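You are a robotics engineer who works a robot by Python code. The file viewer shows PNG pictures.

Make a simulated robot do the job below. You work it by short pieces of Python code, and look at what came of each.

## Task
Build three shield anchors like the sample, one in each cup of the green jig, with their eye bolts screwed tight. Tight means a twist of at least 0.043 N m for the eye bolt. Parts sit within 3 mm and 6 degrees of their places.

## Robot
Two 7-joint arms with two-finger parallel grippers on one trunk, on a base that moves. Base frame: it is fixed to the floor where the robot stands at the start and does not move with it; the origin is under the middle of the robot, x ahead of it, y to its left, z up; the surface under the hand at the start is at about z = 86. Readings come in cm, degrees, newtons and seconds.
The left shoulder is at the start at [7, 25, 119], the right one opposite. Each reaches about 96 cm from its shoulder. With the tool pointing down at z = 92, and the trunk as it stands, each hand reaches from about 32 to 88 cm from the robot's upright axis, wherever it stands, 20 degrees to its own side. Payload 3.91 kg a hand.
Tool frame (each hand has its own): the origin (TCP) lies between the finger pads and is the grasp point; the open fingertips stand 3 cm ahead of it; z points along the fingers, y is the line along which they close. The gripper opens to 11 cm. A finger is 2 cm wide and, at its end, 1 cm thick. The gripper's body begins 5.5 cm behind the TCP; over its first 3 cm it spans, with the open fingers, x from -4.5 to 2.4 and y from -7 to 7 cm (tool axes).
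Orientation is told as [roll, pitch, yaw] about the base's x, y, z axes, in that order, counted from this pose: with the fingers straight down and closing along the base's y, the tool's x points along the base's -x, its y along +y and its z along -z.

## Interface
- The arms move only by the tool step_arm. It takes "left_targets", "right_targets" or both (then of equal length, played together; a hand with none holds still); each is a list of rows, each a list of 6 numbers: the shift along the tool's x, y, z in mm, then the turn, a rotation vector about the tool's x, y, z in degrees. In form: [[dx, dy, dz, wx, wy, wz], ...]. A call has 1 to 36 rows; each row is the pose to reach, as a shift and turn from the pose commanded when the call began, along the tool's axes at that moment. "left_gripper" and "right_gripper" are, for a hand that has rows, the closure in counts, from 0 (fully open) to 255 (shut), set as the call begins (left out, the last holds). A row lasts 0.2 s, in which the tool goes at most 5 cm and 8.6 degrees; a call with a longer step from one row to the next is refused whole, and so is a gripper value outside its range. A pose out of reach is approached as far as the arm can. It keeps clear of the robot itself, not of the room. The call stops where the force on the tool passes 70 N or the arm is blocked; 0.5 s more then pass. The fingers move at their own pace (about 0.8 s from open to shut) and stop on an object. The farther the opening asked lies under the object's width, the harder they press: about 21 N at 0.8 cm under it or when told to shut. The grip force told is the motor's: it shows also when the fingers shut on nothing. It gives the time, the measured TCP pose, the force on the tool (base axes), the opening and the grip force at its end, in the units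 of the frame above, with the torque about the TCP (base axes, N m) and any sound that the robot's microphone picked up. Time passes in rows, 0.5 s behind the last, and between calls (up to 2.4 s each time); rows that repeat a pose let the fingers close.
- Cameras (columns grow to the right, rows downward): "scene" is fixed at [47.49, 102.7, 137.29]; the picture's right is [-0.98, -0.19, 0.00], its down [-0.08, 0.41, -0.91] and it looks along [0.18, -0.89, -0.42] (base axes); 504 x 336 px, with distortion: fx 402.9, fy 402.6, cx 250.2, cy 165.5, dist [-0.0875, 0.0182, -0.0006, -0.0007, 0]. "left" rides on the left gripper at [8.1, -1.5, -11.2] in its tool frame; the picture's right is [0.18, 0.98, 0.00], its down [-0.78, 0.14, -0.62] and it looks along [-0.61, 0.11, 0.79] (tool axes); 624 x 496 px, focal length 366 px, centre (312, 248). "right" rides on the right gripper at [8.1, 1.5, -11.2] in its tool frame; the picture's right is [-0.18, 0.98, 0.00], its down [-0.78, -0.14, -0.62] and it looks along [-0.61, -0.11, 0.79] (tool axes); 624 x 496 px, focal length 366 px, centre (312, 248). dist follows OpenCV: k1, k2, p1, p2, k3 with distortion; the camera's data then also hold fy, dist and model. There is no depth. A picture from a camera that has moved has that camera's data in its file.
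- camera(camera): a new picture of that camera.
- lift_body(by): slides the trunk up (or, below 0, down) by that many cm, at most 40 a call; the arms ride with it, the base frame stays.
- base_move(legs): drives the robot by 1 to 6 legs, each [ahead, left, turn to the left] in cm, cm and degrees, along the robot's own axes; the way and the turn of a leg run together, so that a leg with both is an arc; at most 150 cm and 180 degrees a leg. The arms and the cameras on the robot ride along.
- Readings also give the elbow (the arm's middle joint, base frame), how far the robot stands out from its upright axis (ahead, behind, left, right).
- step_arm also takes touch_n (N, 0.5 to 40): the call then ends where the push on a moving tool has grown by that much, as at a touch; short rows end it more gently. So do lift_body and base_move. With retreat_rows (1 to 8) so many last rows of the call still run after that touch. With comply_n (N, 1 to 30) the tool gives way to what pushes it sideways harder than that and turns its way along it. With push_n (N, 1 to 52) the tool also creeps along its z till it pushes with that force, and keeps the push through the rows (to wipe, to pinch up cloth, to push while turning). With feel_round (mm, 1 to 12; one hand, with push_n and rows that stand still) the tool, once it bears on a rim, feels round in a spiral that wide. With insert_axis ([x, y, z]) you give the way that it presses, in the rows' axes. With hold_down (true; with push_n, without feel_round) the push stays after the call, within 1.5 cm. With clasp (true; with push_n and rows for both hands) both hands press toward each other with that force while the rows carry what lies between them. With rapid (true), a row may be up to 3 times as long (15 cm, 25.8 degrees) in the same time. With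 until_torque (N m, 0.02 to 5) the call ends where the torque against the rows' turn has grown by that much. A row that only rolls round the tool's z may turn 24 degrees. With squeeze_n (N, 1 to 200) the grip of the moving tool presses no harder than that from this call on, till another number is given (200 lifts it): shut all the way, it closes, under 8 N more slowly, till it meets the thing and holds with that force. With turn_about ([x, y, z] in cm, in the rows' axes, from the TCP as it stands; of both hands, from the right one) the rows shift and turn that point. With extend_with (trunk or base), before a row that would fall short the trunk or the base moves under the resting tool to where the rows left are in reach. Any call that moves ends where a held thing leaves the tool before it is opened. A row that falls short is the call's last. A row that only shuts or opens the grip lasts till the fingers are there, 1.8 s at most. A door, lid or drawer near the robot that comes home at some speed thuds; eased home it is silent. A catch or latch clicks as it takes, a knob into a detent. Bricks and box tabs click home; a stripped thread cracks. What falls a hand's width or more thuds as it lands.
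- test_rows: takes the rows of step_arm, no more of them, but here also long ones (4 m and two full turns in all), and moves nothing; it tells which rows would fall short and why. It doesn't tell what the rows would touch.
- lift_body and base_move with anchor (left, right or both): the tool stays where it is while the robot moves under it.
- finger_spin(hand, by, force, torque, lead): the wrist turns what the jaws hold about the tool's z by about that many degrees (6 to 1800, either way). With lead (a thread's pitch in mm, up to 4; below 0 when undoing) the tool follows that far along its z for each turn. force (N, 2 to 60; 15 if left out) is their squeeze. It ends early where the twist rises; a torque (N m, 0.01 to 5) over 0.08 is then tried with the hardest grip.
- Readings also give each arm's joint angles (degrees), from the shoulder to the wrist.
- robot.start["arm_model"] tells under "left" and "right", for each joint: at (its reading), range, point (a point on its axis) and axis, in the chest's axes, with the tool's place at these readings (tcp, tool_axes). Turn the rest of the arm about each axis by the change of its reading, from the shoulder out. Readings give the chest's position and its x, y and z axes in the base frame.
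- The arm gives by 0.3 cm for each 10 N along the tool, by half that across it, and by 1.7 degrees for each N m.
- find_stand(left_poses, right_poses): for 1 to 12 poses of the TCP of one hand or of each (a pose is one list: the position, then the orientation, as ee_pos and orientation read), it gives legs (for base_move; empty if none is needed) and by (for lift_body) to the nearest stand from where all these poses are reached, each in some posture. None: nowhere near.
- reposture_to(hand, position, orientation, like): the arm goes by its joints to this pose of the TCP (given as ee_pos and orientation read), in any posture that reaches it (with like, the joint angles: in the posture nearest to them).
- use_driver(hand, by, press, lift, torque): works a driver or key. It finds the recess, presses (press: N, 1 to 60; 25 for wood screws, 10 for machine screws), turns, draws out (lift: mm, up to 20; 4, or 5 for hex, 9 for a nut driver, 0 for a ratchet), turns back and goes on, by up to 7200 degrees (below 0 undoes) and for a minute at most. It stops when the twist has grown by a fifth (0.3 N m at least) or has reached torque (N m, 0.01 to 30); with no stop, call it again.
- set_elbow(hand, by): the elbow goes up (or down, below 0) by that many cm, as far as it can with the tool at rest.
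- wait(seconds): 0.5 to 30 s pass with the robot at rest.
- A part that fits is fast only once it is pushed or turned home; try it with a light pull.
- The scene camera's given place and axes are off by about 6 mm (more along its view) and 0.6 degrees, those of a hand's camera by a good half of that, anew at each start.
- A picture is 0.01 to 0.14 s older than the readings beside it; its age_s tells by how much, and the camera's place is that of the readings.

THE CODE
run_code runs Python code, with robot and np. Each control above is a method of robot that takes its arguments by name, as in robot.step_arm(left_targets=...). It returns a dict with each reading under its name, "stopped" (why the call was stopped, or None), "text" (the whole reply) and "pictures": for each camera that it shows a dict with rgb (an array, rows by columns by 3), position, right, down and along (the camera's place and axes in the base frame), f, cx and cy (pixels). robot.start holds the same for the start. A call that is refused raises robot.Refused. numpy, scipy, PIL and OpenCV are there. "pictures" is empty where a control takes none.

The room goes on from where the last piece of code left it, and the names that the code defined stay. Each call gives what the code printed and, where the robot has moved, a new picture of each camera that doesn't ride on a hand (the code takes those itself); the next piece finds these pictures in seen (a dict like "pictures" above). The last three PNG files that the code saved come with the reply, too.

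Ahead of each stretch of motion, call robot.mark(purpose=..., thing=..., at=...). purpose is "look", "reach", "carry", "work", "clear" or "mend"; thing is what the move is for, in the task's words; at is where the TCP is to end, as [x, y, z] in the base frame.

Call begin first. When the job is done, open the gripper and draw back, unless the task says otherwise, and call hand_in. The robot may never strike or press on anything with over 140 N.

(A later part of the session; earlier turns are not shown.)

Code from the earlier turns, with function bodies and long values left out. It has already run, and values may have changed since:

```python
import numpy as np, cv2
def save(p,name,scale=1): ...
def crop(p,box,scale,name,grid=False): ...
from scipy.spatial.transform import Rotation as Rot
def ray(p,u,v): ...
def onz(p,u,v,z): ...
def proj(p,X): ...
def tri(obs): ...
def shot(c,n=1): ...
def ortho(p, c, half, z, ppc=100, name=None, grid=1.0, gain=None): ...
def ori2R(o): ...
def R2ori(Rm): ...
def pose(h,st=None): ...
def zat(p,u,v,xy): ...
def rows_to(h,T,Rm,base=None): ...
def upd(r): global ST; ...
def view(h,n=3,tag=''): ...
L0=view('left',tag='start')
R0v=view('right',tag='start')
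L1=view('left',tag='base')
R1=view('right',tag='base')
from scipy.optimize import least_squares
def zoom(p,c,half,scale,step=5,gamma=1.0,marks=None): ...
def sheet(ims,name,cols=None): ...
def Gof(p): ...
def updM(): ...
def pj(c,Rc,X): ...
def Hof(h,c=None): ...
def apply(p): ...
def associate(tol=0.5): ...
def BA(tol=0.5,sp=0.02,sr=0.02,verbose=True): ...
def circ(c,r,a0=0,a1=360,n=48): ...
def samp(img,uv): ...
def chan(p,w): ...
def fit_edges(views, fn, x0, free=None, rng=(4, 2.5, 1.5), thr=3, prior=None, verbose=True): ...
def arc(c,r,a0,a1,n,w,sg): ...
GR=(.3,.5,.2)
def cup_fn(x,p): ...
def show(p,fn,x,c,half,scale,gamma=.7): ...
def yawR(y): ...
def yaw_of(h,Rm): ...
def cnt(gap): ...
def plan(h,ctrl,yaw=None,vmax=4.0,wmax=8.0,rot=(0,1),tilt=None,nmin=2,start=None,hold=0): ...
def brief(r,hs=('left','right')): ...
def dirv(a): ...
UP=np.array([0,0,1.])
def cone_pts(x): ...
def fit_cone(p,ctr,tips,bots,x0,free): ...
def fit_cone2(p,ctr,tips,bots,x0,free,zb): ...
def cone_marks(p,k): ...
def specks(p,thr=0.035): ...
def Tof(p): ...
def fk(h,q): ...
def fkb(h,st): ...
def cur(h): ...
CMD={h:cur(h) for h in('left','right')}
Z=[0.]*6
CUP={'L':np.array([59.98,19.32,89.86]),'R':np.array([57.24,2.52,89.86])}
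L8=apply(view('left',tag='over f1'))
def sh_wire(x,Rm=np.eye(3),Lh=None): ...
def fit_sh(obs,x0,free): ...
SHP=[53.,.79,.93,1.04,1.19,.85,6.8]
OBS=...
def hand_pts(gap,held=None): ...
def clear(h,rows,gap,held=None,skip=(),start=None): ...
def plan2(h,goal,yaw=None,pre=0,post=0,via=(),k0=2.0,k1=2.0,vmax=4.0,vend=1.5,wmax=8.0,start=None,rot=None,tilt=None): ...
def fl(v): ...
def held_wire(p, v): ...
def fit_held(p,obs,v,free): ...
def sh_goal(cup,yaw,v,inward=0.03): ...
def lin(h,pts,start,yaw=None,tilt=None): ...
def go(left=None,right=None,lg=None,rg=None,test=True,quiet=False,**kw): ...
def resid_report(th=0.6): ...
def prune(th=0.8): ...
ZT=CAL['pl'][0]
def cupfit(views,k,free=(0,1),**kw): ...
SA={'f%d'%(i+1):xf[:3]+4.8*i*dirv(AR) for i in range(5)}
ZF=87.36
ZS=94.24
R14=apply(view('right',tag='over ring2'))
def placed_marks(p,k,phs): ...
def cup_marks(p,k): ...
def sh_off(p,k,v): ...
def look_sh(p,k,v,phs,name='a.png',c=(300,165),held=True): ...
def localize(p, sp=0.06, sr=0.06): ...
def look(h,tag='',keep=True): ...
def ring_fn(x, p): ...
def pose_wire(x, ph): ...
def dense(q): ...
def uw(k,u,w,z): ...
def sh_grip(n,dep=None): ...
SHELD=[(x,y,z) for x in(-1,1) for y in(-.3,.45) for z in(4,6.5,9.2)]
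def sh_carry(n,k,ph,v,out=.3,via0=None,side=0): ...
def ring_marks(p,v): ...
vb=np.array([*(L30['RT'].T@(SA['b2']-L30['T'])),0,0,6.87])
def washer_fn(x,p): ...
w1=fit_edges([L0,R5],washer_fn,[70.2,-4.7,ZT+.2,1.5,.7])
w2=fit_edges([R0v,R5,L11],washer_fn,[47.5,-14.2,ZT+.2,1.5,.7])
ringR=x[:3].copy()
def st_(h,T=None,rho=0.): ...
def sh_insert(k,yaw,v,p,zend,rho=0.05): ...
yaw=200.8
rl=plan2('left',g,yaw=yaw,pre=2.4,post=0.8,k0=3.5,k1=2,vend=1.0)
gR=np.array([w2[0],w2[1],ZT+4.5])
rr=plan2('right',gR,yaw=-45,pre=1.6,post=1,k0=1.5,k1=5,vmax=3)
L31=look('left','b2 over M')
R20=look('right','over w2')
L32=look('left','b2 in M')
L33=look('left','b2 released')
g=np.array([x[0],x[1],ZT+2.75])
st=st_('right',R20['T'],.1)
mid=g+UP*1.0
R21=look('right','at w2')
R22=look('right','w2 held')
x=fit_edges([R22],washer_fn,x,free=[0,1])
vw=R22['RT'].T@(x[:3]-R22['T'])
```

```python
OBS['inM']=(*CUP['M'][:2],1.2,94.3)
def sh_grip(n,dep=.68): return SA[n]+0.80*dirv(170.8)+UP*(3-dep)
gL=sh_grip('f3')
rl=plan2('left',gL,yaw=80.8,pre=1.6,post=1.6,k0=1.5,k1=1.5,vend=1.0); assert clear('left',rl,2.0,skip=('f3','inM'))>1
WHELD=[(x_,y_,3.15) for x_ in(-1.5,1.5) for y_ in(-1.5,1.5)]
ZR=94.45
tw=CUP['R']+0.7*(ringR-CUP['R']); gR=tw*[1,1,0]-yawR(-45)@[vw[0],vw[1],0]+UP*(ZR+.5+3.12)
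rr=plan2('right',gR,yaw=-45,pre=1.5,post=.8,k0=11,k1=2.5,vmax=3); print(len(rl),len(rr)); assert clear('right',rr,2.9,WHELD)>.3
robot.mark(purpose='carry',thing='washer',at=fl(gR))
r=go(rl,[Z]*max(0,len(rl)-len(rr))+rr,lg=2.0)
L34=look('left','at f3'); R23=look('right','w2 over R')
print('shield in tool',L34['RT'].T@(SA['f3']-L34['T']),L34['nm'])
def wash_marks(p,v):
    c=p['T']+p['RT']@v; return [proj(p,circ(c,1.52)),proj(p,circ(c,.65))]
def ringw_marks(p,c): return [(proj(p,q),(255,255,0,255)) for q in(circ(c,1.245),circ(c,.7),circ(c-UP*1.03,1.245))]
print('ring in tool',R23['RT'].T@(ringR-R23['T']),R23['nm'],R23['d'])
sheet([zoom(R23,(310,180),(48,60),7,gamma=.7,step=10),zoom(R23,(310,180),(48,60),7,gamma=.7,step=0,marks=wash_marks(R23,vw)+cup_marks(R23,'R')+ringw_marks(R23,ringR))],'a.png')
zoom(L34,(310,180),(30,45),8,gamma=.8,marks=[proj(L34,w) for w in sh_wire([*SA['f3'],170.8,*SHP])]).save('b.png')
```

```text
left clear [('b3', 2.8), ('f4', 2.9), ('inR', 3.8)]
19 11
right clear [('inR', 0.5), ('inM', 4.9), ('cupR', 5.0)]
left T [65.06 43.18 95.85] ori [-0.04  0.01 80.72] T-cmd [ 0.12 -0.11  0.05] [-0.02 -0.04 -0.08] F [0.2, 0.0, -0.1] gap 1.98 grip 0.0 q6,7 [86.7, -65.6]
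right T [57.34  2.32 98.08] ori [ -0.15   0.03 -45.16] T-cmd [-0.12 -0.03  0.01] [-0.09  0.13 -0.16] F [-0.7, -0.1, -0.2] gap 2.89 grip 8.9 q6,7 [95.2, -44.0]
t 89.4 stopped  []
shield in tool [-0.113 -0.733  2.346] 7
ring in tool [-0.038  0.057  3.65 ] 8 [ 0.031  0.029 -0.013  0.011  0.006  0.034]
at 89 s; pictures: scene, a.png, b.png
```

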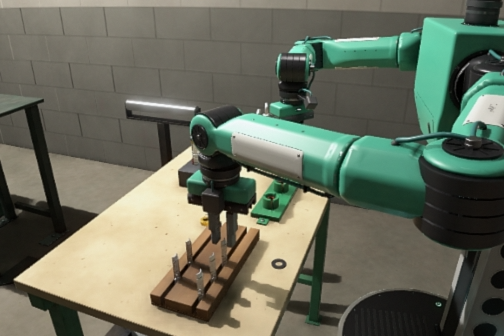

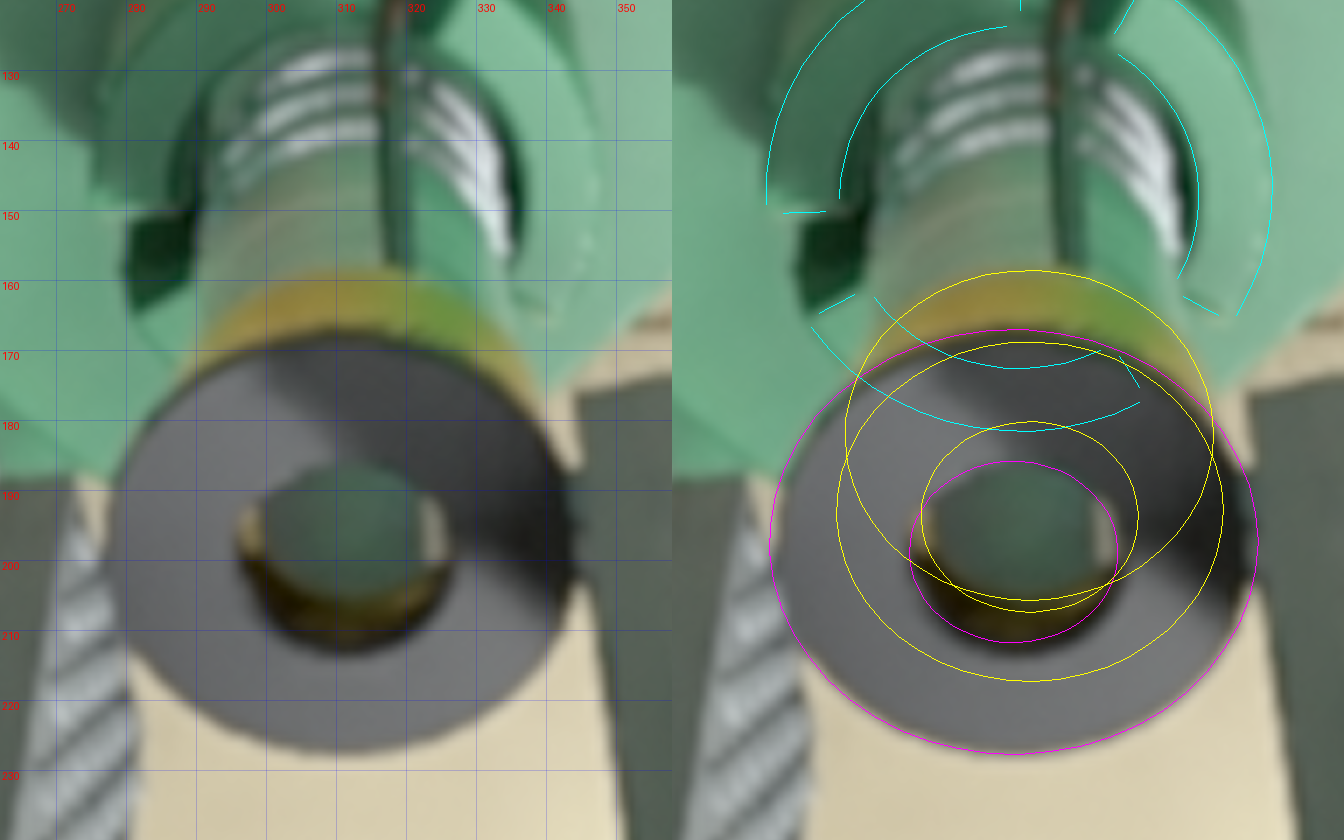

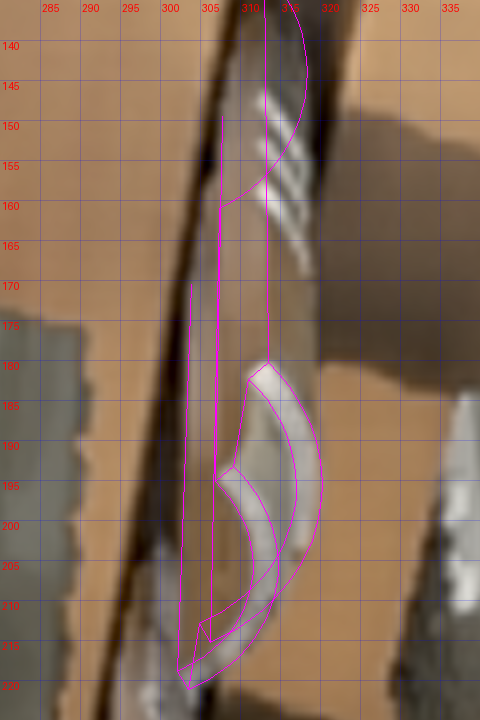

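```python
g=R23['T']+[.11,0,0]; g[2]=97.3; st=st_('right',R23['T'],.1); mid=g.copy(); mid[2]=st[0][2]-.1
robot.mark(purpose='carry',thing='washer',at=fl(g))
r=go(right=lin('right',np.linspace(mid,g,4),st,-45),touch_n=2.5)
R24=look('right','w2 on R'); print(R24['T'],'ring in tool',R24['RT'].T@(ringR-R24['T']))
ims=[zoom(R24,(310,185),(48,55),7,gamma=.7,step=0,marks=wash_marks(R24,vw)+cup_marks(R24,'R')+ringw_marks(R24,ringR))]
sheet(ims,'a.png')
```

```text
right T [57.62  2.26 97.49] ori [ -0.2    0.11 -45.14] T-cmd [ 0.14 -0.09  0.19] [-0.06  0.22 -0.14] F [-0.2, -0.5, -0.7] gap 2.86 grip 8.7 q6,7 [94.9, -44.4]
t 90.8 stopped stopped in row 4 (right hand): the force on the tool changed by as much as was asked; the  []
[57.612  2.37  97.547] ring in tool [ 0.115 -0.128  3.127]
at 91 s; pictures: scene, a.png
```

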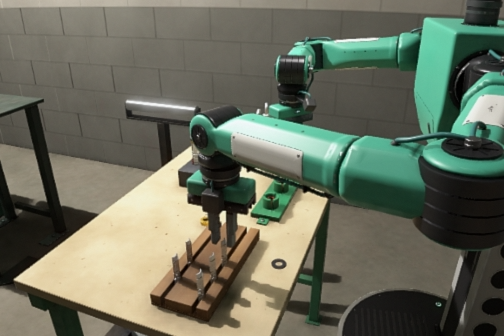

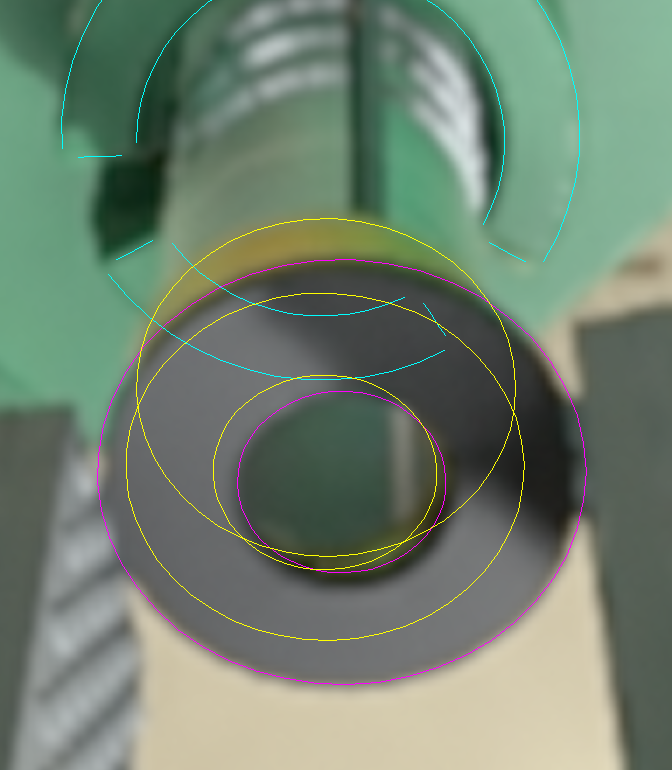

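```python
robot.mark(purpose='clear',thing='washer',at=fl(CMD['right'][0]))
r=go([[0,0.2,0.1,0,0,0]],[Z],lg=0,rg=3.8,squeeze_n=10)
L35=look('left','f3 held'); R25=look('right','w2 released')
vb=np.array([*(L35['RT'].T@(SA['f3']-L35['T'])),0,0,6.87]); print(vb)
washR=fit_edges([R25],washer_fn,[*ringR[:2],94.55,1.53,.645],free=[0,1]); print(washR[:3]-CUP['R'])
sheet([zoom(L35,(310,175),(25,50),8,gamma=.8,step=0,marks=[proj(L35,w) for w in held_wire(L35,vb)]),zoom(R25,(310,185),(45,55),7,gamma=.7,step=0,marks=[proj(R25,a[0]) for a in washer_fn(washR,R25)])],'a.png')
sheet([zoom(R1,(382,260),(30,36),12),zoom(R1,(303,260),(30,36),12)],'b.png')
sheet([zoom(R1,(224,260),(30,36),12),zoom(R14,(35,235),(40,60),7)],'c.png')
```

```text
left T [65.06 43.25 95.8 ] ori [ 0.24  0.21 80.8 ] T-cmd [ 0.11 -0.02  0.01] [-0.17  0.28  0.01] F [1.1, -0.7, 0.0] gap 0.48 grip 13.3 q6,7 [86.8, -65.7]
right T [57.69  2.41 97.59] ori [ -0.16   0.07 -45.15] T-cmd [0.16 0.08 0.1 ] [-0.06  0.14 -0.13] F [0.2, -0.3, -1.2] gap 3.78 grip 0.1 q6,7 [94.9, -44.4]
t 91.7 stopped  []
[-0.084 -0.68   2.325  0.     0.     6.87 ]
fit [57.496  2.407 94.55   1.53   0.645] n 49 med 0.32
[ 0.224 -0.061  4.689]
at 92 s; pictures: scene, a.png, b.png, c.png
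```

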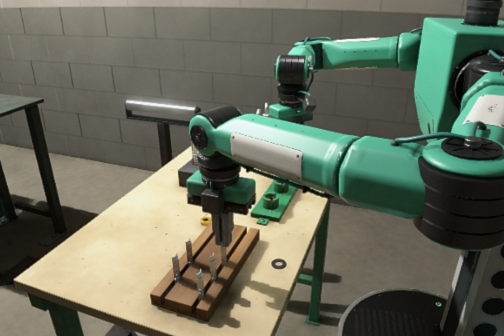

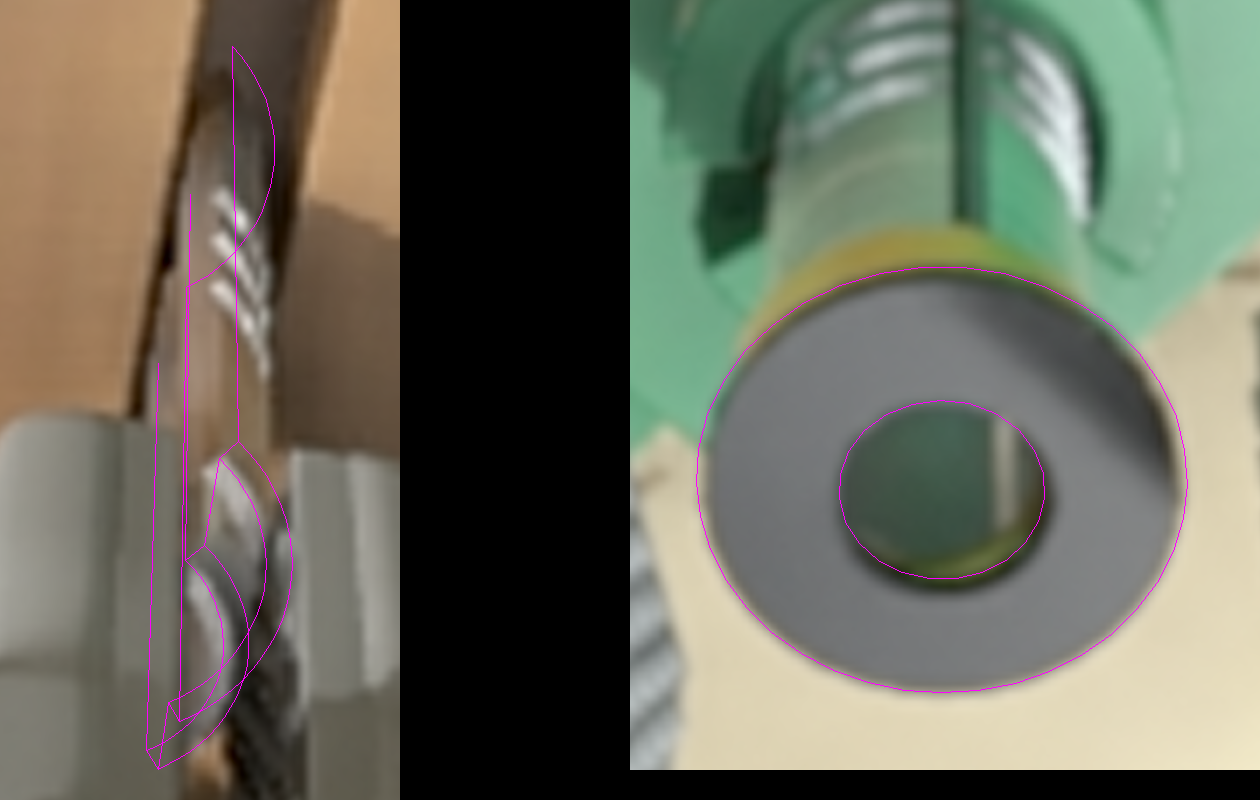

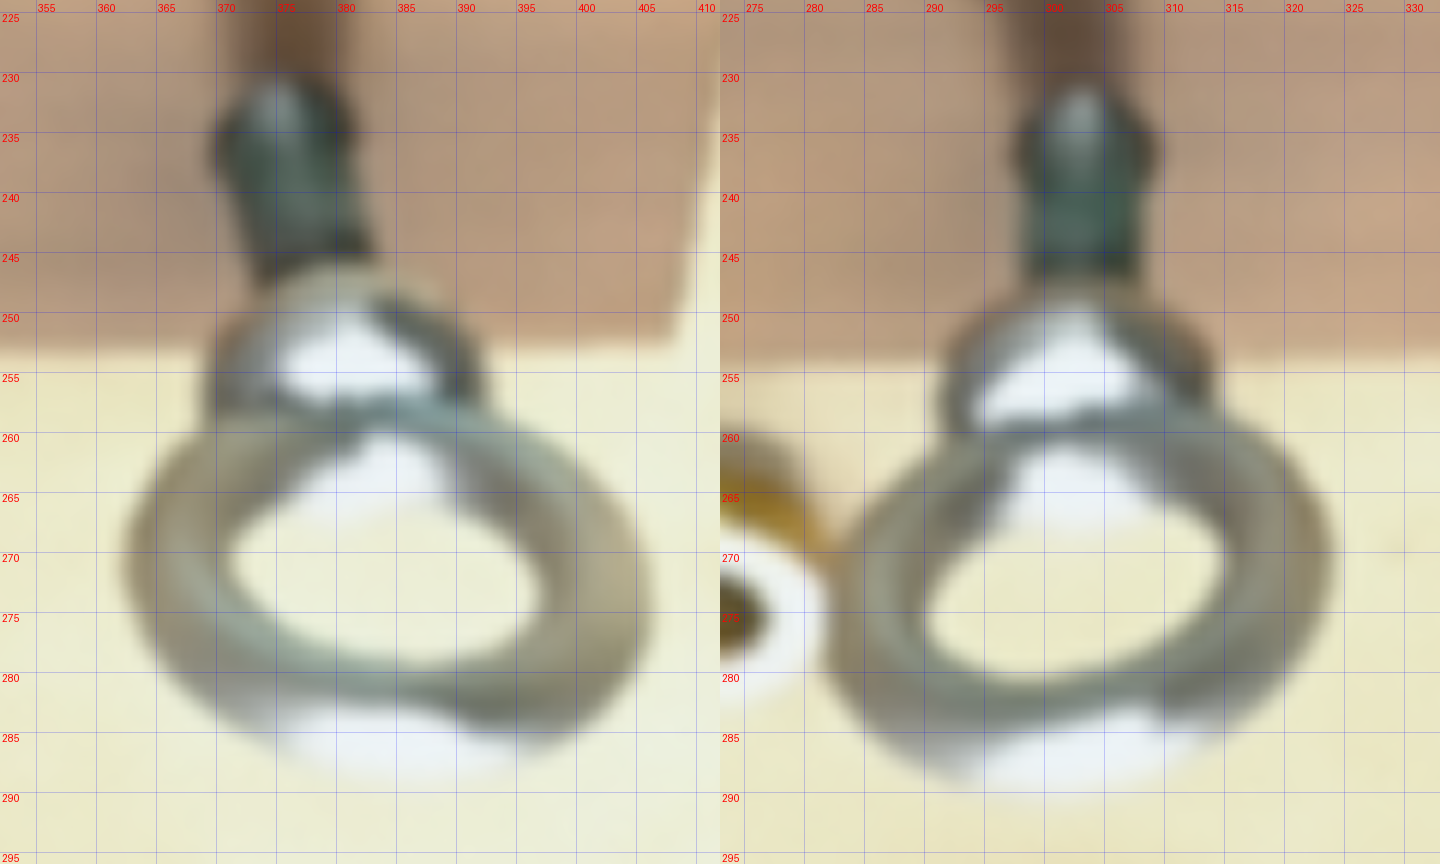

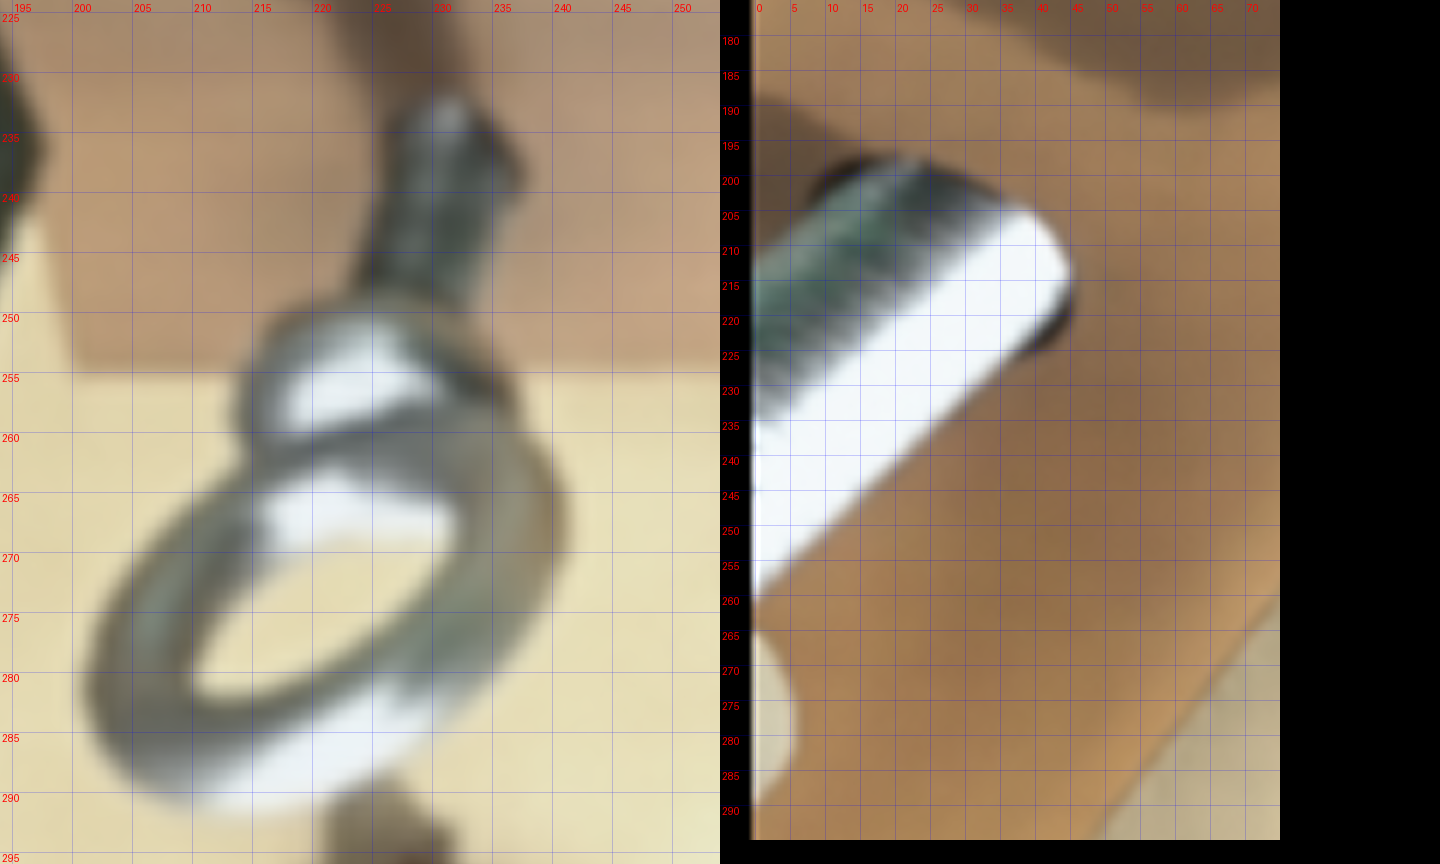

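```python
hb1,e=tri([(R1,375.6,236.3),(R0v,380.8,298.3),(R14,26.5,211.5)]); print(hb1,e)
hb=[hb1,onz(R1,303.5,236.8,hb1[2]),onz(R1,231.5,238,hb1[2])]; print(hb,np.linalg.norm(hb[0]-hb[1]),np.linalg.norm(hb[2]-hb[1]))
def torus_sil(x,p,a0=0,a1=360,n=48,tilt=None):
    c=np.array(x[:3]); e=dirv(x[3]); up=UP
    if len(x)>7: Rm=Rot.from_rotvec([x[6],x[7],0],degrees=True).as_matrix(); e=Rm@e; up=Rm@up
    a=np.radians(np.linspace(a0,a1,n)); rad=np.outer(np.cos(a),e)+np.outer(np.sin(a),up); tg=-np.outer(np.sin(a),e)+np.outer(np.cos(a),up)
    Q=c+x[4]*rad; vw_=Q-p['position']; nn=np.cross(tg,vw_); nn/=np.linalg.norm(nn,axis=1)[:,None]
    nn*=np.sign((nn*rad).sum(1).mean())
    return Q+x[5]*nn,Q-x[5]*nn,nn
def eye_fn(x,p):
    o,i,nn=torus_sil(x,p,-30,210,40); o2,i2,n2=torus_sil(x,p,-20,200,30)
    return [(o,nn,(.7,.7,-1.0),1),(i2,-n2,(.7,.7,-.8),1)]
EY=[]
for h_,yw in zip(hb,(80,90,110)):
    x0=[h_[0],h_[1],96.2,yw,1.72,.46]
    EY.append(fit_edges([R1],eye_fn,x0,free=[0,1,2,3,4,5],rng=(5,4,3,2,1.5),prior=lambda y,h_=h_:np.r_[(y[:2]-h_[:2])/.05]))
sheet([show(R1,eye_fn,x,x[:3],30,8) for x in EY],'a.png')
xs_=fit_edges([L1],lambda x,p:[(a,b,GR,0) for a,b,_,_ in eye_fn(x,p)],[*onz(L1,198,220,102.3),80,1.72,.46],free=[0,1,3,4,5],rng=(5,4,3,2))
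```

```text
[ 72.346 -16.696  89.314] [array([ 0.5, -0.2]), array([-0.2, -0.1]), array([0.2, 1. ])]
[array([ 72.346, -16.696,  89.314]), array([ 71.014, -24.632,  89.314]), array([ 69.759, -32.538,  89.314])] 8.047080700172396 8.00475362491283
fit [ 72.347 -16.753  95.291  80.443   1.663   0.441] n 70 med 0.12
fit [ 71.014 -24.634  95.32   90.656   1.667   0.444] n 72 med 0.11
fit [ 69.755 -32.546  95.273 100.428   1.67    0.447] n 69 med 0.08
fit [ 81.287   7.325 102.3    80.712   1.595   0.438] n 69 med 0.12
at 92 s; pictures: a.png
```

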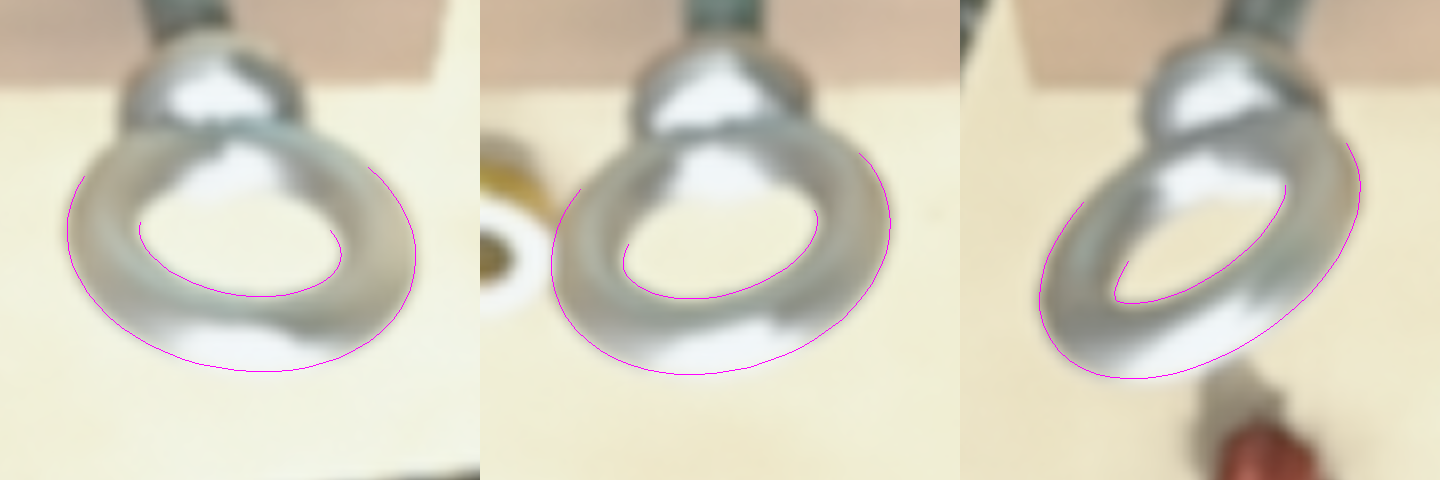

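```python
for k in('bolt1','bolt2','bolt3'): OBS.pop(k)
for i,e_ in enumerate(EY):
    for j,(s,zt) in enumerate(((-1.6,96.6),(-.8,97.4),(0,97.5),(.8,97.4),(1.6,96.6))): OBS['bolt%d_%d'%(i+1,j)]=(*(np.array(e_[:3])+s*dirv(e_[3]))[:2],.55,zt)
    OBS['bolt%d_c'%(i+1)]=(*e_[:2],1.25,93.4)
for i in range(7): OBS['brack%d'%i]=(72.7-.53*i,-14.7-3.3*i,2.6,89.4)
ring1=fit_edges([R1],ring_fn,[*onz(R1,272.3,275.3,86.91),1.245,.703,ZT],free=[0,1]); ring3=fit_edges([L0,L1,L8],ring_fn,[*onz(L1,433,102.5,86.91),1.245,.703,ZT],free=[0,1])
import io,contextlib
def cl_at(h,pos,yaw,gap,skip=()):
    with contextlib.redirect_stdout(io.StringIO()): return clear(h,[Z],gap,skip=skip,start=(np.array(pos),yawR(yaw)))
for sk in('bolt1','bolt2','bolt3'):
    print(sk,[(y,round(cl_at('right',[ring1[0],ring1[1],89.1],y,3.8,(sk,)),1)) for y in range(-30,-200,-20)])
print('w1',[(y,round(cl_at('right',[w1[0],w1[1],89.0],y,4.2),1)) for y in range(10,-200,-20)])
print('ring3',[(y,round(cl_at('left',[ring3[0],ring3[1],89.1],y,3.8,('f','b1','b2','b3','b4')),1)) for y in range(-30,200,20)])
```

```text
fit [ 78.067 -30.141  86.91    1.245   0.703  85.89 ] n 41 med 0.27
fit [73.641 27.482 86.91   1.245  0.703 85.89 ] n 155 med 0.16
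bolt1 [(-30, np.float64(0.6)), (-50, np.float64(0.6)), (-70, np.float64(0.7)), (-90, np.float64(0.6)), (-110, np.float64(-0.1)), (-130, np.float64(0.5)), (-150, np.float64(-0.2)), (-170, np.float64(0.9)), (-190, np.float64(2.2))]
bolt2 [(-30, np.float64(1.3)), (-50, np.float64(0.8)), (-70, np.float64(0.8)), (-90, np.float64(0.6)), (-110, np.float64(-0.1)), (-130, np.float64(1.3)), (-150, np.float64(2.2)), (-170, np.float64(3.1)), (-190, np.float64(2.2))]
bolt3 [(-30, np.float64(0.6)), (-50, np.float64(0.6)), (-70, np.float64(0.7)), (-90, np.float64(1.0)), (-110, np.float64(0.6)), (-130, np.float64(0.5)), (-150, np.float64(-0.2)), (-170, np.float64(0.9)), (-190, np.float64(2.5))]
w1 [(10, np.float64(3.2)), (-10, np.float64(2.4)), (-30, np.float64(2.3)), (-50, np.float64(4.0)), (-70, np.float64(4.8)), (-90, np.float64(4.7)), (-110, np.float64(2.5)), (-130, np.float64(2.0)), (-150, np.float64(2.6)), (-170, np.float64(3.2)), (-190, np.float64(2.8))]
ring3 [(-30, np.float64(2.3)), (-10, np.float64(1.4)), (10, np.float64(0.2)), (30, np.float64(-0.2)), (50, np.float64(-0.2)), (70, np.float64(0.2)), (90, np.float64(1.4)), (110, np.float64(2.3)), (130, np.float64(3.0)), (150, np.float64(2.3)), (170, np.float64(1.4)), (190, np.float64(0.2))]
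at 92 s; pictures: none, as the robot has not moved
```

```python
vb[1]=-.75; vb[3]=.4; vb[0]=-.15
OBS['inR']=(*CUP['R'][:2],1.75,94.7)
rl,g=sh_carry('f3','M',170.8,vb,via0=[58,25,101],side=-25)
e_=EY[1]; yb=e_[3]-180; gR=np.array([e_[0],e_[1],101.2])
rr=plan2('right',gR,yaw=yb,pre=1.0,post=.8,k0=4,k1=2,vmax=3.5); print(len(rr)); assert clear('right',rr,3.8,skip=('inR','bolt2'))>1
robot.mark(purpose='carry',thing='shield',at=fl(g))
r=go(rl,rr,rg=2.8)
L36=look('left','f3 over M'); sh_off(L36,'M',vb); look_sh(L36,'M',vb,[290.8],c=(298,160))
R26=look('right','over bolt2'); print(R26['nm'],R26['T']); save(R26,'b.png',2)
zoom(R26,(310,165),(40,65),7,step=10,marks=[proj(R26,a[0]) for a in eye_fn(e_,R26)]).save('c.png')
```

```text
left clear [('cupM', 0.4), ('cupL', 1.9), ('f4', 2.8)]
13 [[56.1, 14.1, 100.4], [56.7, 11.9, 99.9], [57.6, 10.9, 99.5]]
11
right clear [('bolt1_1', 2.6), ('bolt1_2', 2.6), ('bolt1_3', 2.9)]
left T [57.56 10.92 99.35] ori [ 0.02 -0.19 80.72] T-cmd [-0.01  0.04 -0.15] [ 0.19 -0.01 -0.08] F [-0.9, 0.0, -0.6] gap 0.44 grip 10.3 q6,7 [91.4, -16.7]
right T [ 70.95 -24.66 101.17] ori [  0.04  -0.11 -89.32] T-cmd [-0.06 -0.03 -0.03] [-0.11 -0.04  0.03] F [-0.1, 0.1, -0.1] gap 2.84 grip 0.0 q6,7 [97.4, -38.8]
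t 95.4 stopped  []
foot z 90.13 cup from axis (tangential, outward) [ 0.028 -0.244] T [57.593 10.876 99.326] specks 13
4 [ 70.971 -24.565 101.232]
at 95 s; pictures: scene, a.png, b.png, c.png
```

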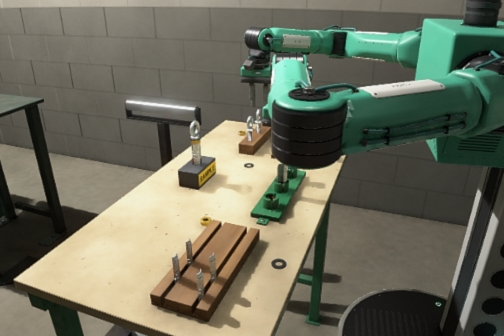

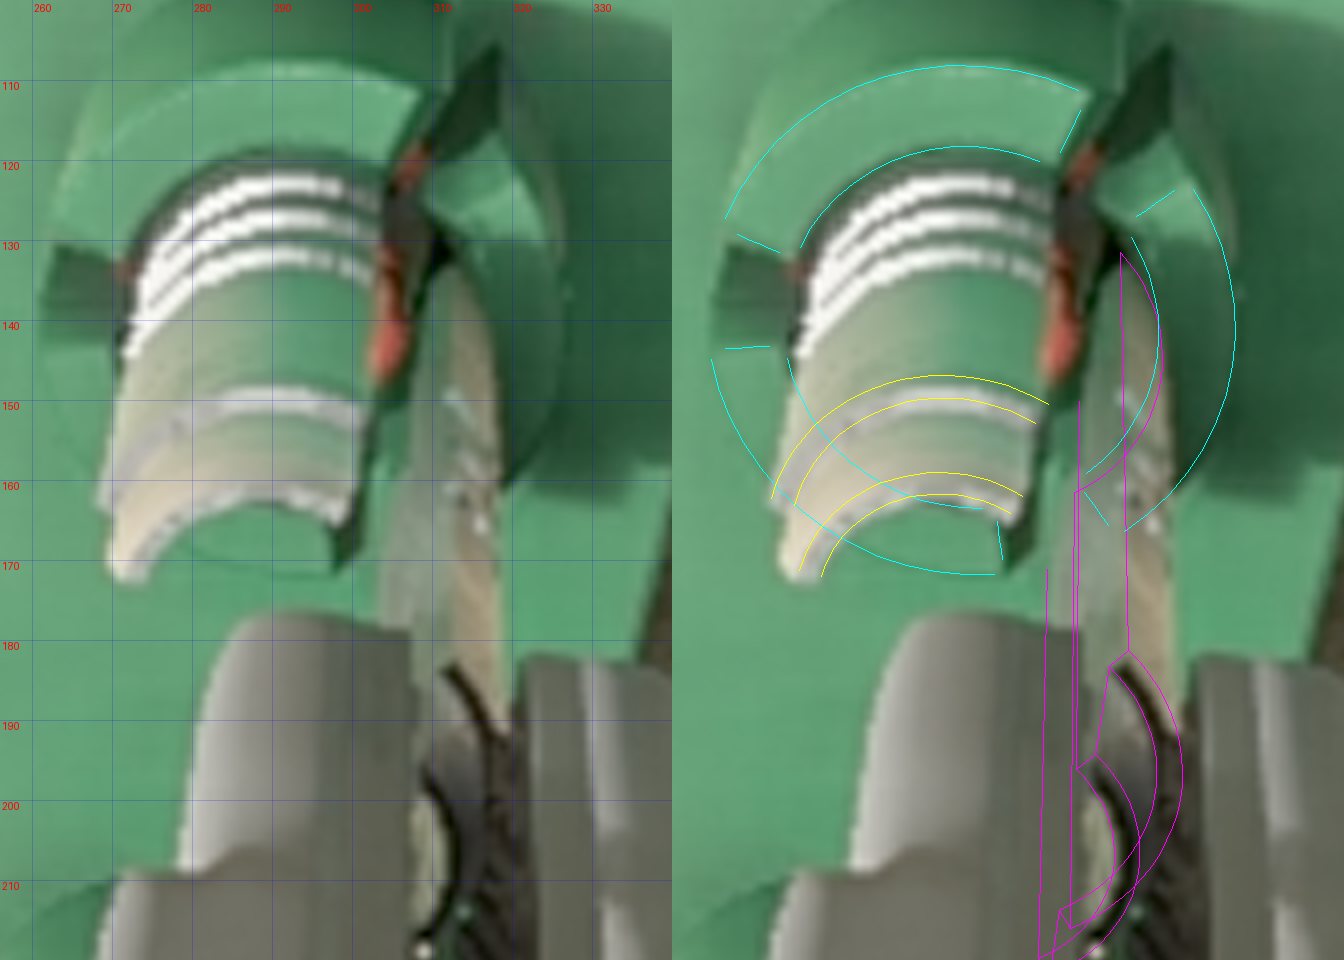

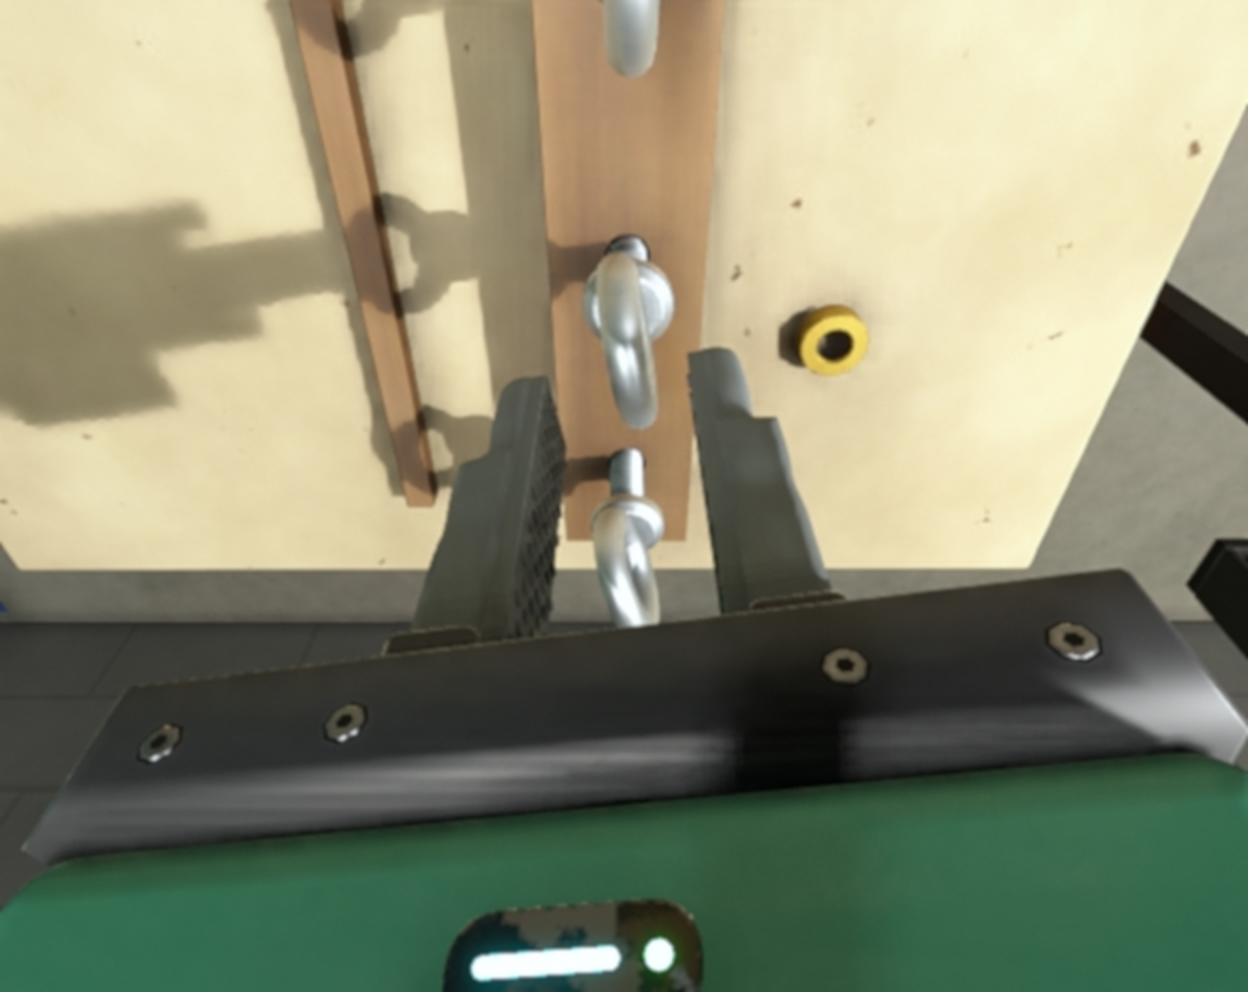

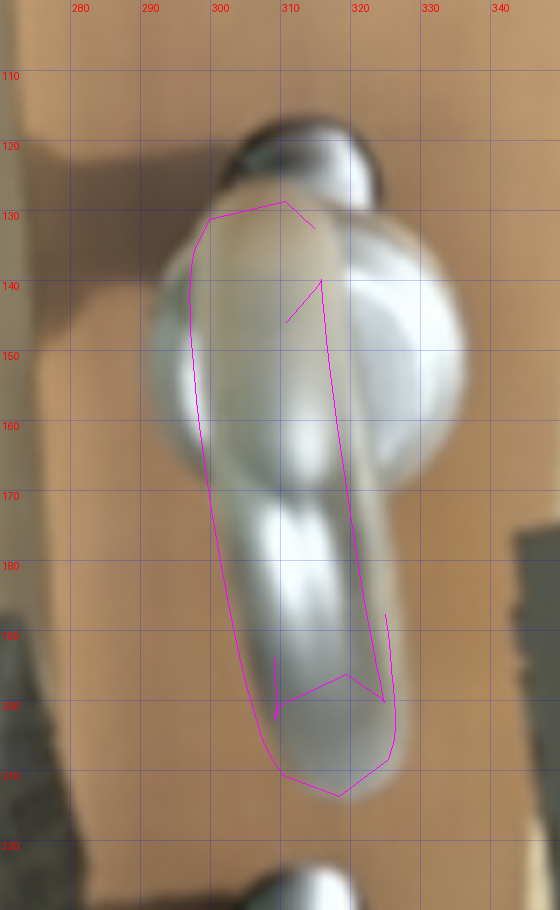

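```python
vb[0]=-.18
r,g=sh_insert('M',80.8,vb,L36,ZS+3.25)
L37=look('left','f3 in M'); sh_off(L37,'M',vb); look_sh(L37,'M',vb,[290.8],c=(298,170))
def bolt_sil(x,p,parts=('eye',),S_=8):
    # x: eye centre, eye direction, Rm, r, tiltx, tilty -> contour in pixels
    Rm=Rot.from_rotvec([x[6],x[7],0],degrees=True).as_matrix() if len(x)>7 else np.eye(3)
    a=np.radians(np.arange(0,360,4)); Q=np.array(x[:3])+(x[4]*(np.outer(np.cos(a),dirv(x[3]))+np.outer(np.sin(a),UP)))@Rm.T
    c0=proj(p,x[:3])[0]-100; m=np.zeros((200*S_,200*S_),np.uint8); b=np.radians(np.arange(0,360,10))
    for q in Q:
        d=q-p['position']; d/=np.linalg.norm(d); e1=np.cross(d,UP); e1/=np.linalg.norm(e1); e2=np.cross(d,e1)
        uv=proj(p,q+x[5]*(np.outer(np.cos(b),e1)+np.outer(np.sin(b),e2))); cv2.fillConvexPoly(m,np.round((uv-c0)*S_).astype(np.int32),1)
    cs,_=cv2.findContours(m,cv2.RETR_LIST,cv2.CHAIN_APPROX_NONE); return [c[::4,0]/S_+c0 for c in cs]
def eye_dist(x,p,uv):
    Rm=Rot.from_rotvec([x[6],x[7],0],degrees=True).as_matrix() if len(x)>7 else np.eye(3)
    a=np.radians(np.arange(0,360,1)); Q=np.array(x[:3])+(x[4]*(np.outer(np.cos(a),dirv(x[3]))+np.outer(np.sin(a),UP)))@Rm.T
    o,d=ray(p,*uv); return (np.linalg.norm(np.cross(Q-o,d),axis=1).min()-x[5])*20
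def fit_eye(obs,x0,free):
    x=np.array(x0,float)
    def res(z): y=x.copy(); y[free]=z; return [eye_dist(y,p,uv) for p,uv in obs]
    s=least_squares(res,x[free],diff_step=None); x[free]=s.x; print('eye',x,np.round(s.fun,1)); return x
o1=[(R26,q) for q in[(309,125.2),(298,137),(300,170),(303.5,190),(307,205),(318,214.7),(328,203),(327,185),(318.7,135)]]
o2=[(R1,tuple(q)) for a in eye_fn(e_,R1) for q in proj(R1,a[0])[3::8]]
e2=fit_eye(o1+o2,e_,[0,1,2,3,4,5])
print(onz(R26,313.2,126.5,89.35))
zoom(R26,(310,165),(40,65),7,step=10,marks=bolt_sil(e2,R26)+[proj(R26,circ([e2[0],e2[1],z],r_)) for z,r_ in((92.65,1.25),(89.35,.65))]).save('c.png')
```

```text
left T [57.78 10.71 97.55] ori [ 0.03 -0.16 80.73] T-cmd [-0.06 -0.1   0.06] [ 0.16  0.01 -0.07] F [0.5, 0.6, 0.6] gap 0.44 grip 11.0 q6,7 [90.2, -16.9]
t 97.0 stopped  []
foot z 88.28 cup from axis (tangential, outward) [-0.111  0.038] T [57.847 10.668 97.474] specks 13
eye [ 71.065 -24.643  95.246  90.458   1.687   0.471] [ 1.1 -0.1  0.4  0.5  0.8  0.7  0.1  0.8  0.6 -0.9 -0.7 -0.5 -0.6 -0.9 -0.2 -0.4 -0.5 -0.2]
[ 71.105 -24.528  89.35 ]
at 97 s; pictures: scene, a.png, c.png
```

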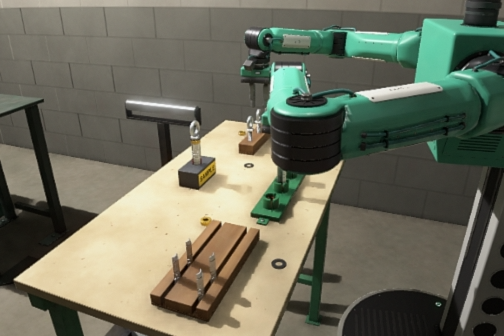

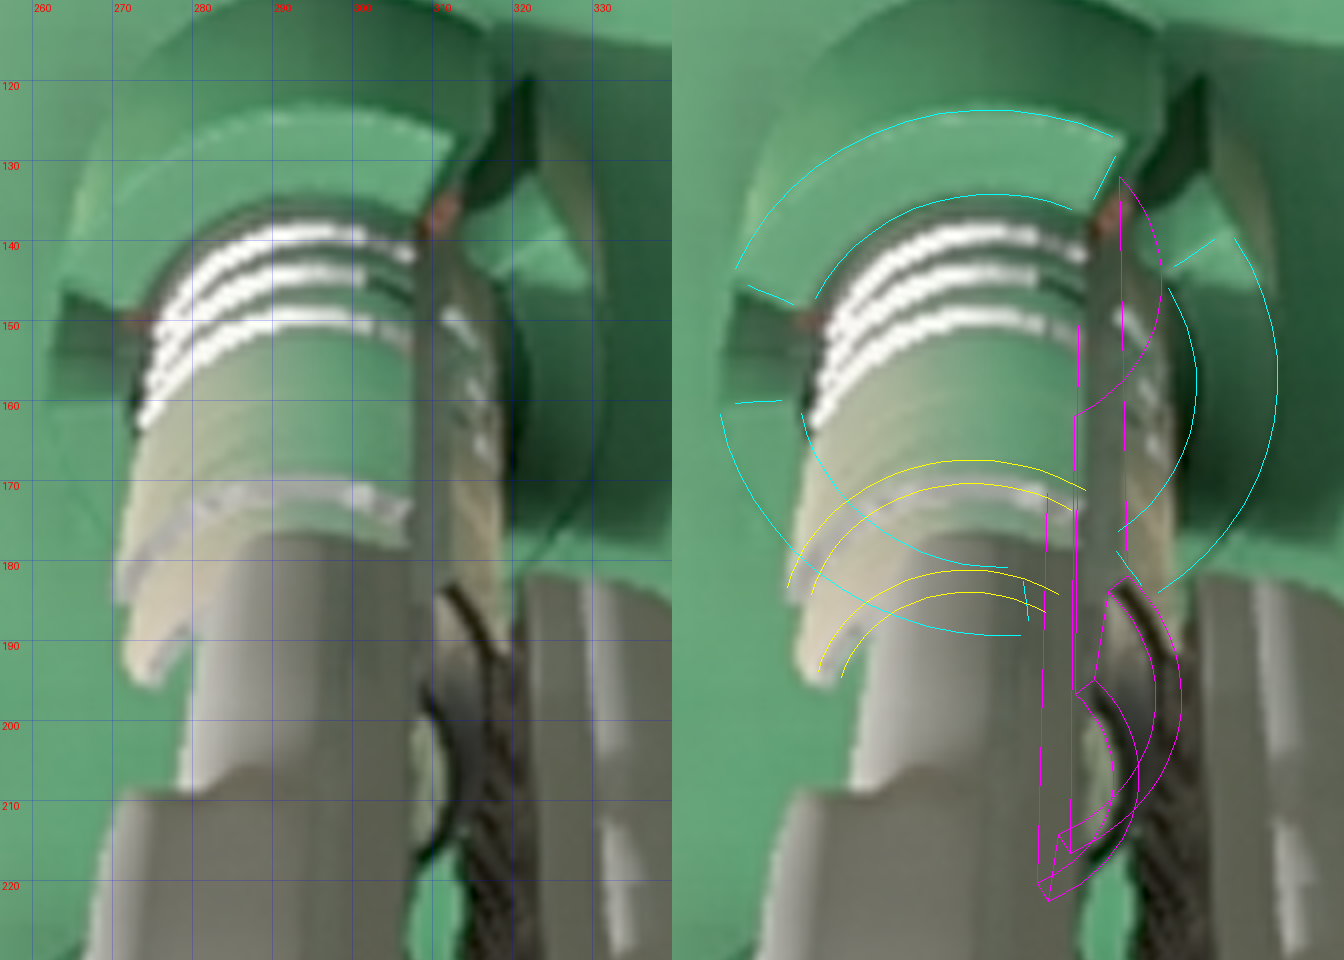

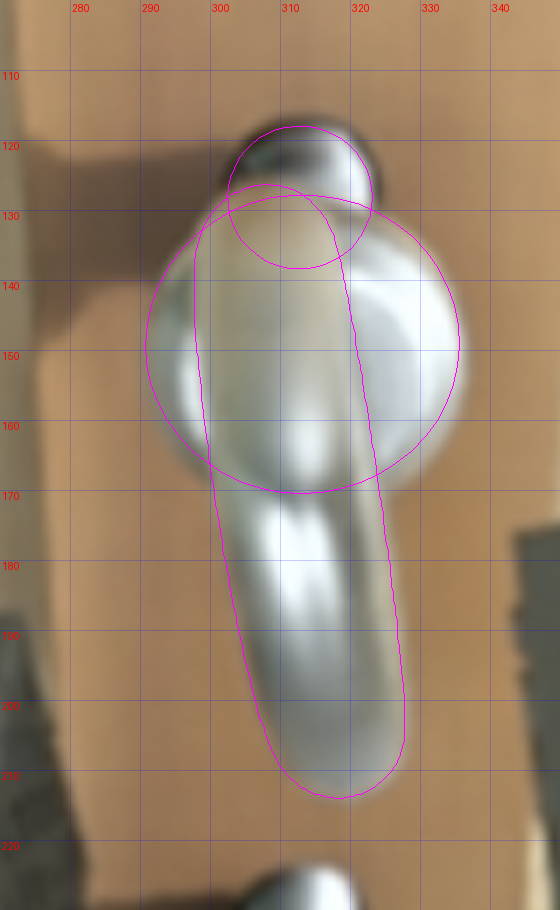

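```python
e2[:2]=[71.08,-24.61]; yb=e2[3]-180
gR=np.array([e2[0],e2[1],96.85]); st=st_('right',R26['T'],.1)
robot.mark(purpose='reach',thing='eye bolt',at=fl(gR))
r=go([Z],lin('right',[gR+UP*3,gR+UP*1.2,gR],st,yb),lg=0.95)
L38=look('left','f3 released'); look_sh(L38,'M',vb,[290.8,170.8],c=(298,170),held=False)
R27=look('right','at bolt2'); print(R27['nm'],R27['T'],'eye in tool',R27['RT'].T@(e2[:3]-R27['T']))
zoom(R27,(312,205),(45,75),6,step=10,marks=bolt_sil(e2,R27)+[proj(R27,circ([e2[0],e2[1],z],r_)) for z,r_ in((92.8,1.25),(89.35,.68))]).save('c.png')
```

```text
left T [57.86 10.71 97.41] ori [ 0.14 -0.18 80.79] T-cmd [ 0.03 -0.07 -0.1 ] [ 0.18  0.1  -0.  ] F [0.9, -0.2, -0.6] gap 0.89 grip 0.0 q6,7 [90.2, -17.1]
right T [ 71.06 -24.7   96.96] ori [ -0.01  -0.   -89.33] T-cmd [-0.02 -0.08  0.12] [-0.    0.01  0.21] F [0.9, -0.5, 0.3] gap 2.84 grip 0.1 q6,7 [93.1, -39.2]
t 98.2 stopped  []
2 [ 71.115 -24.653  96.95 ] eye in tool [ 0.043 -0.034  1.704]
at 98 s; pictures: scene, a.png, c.png
```

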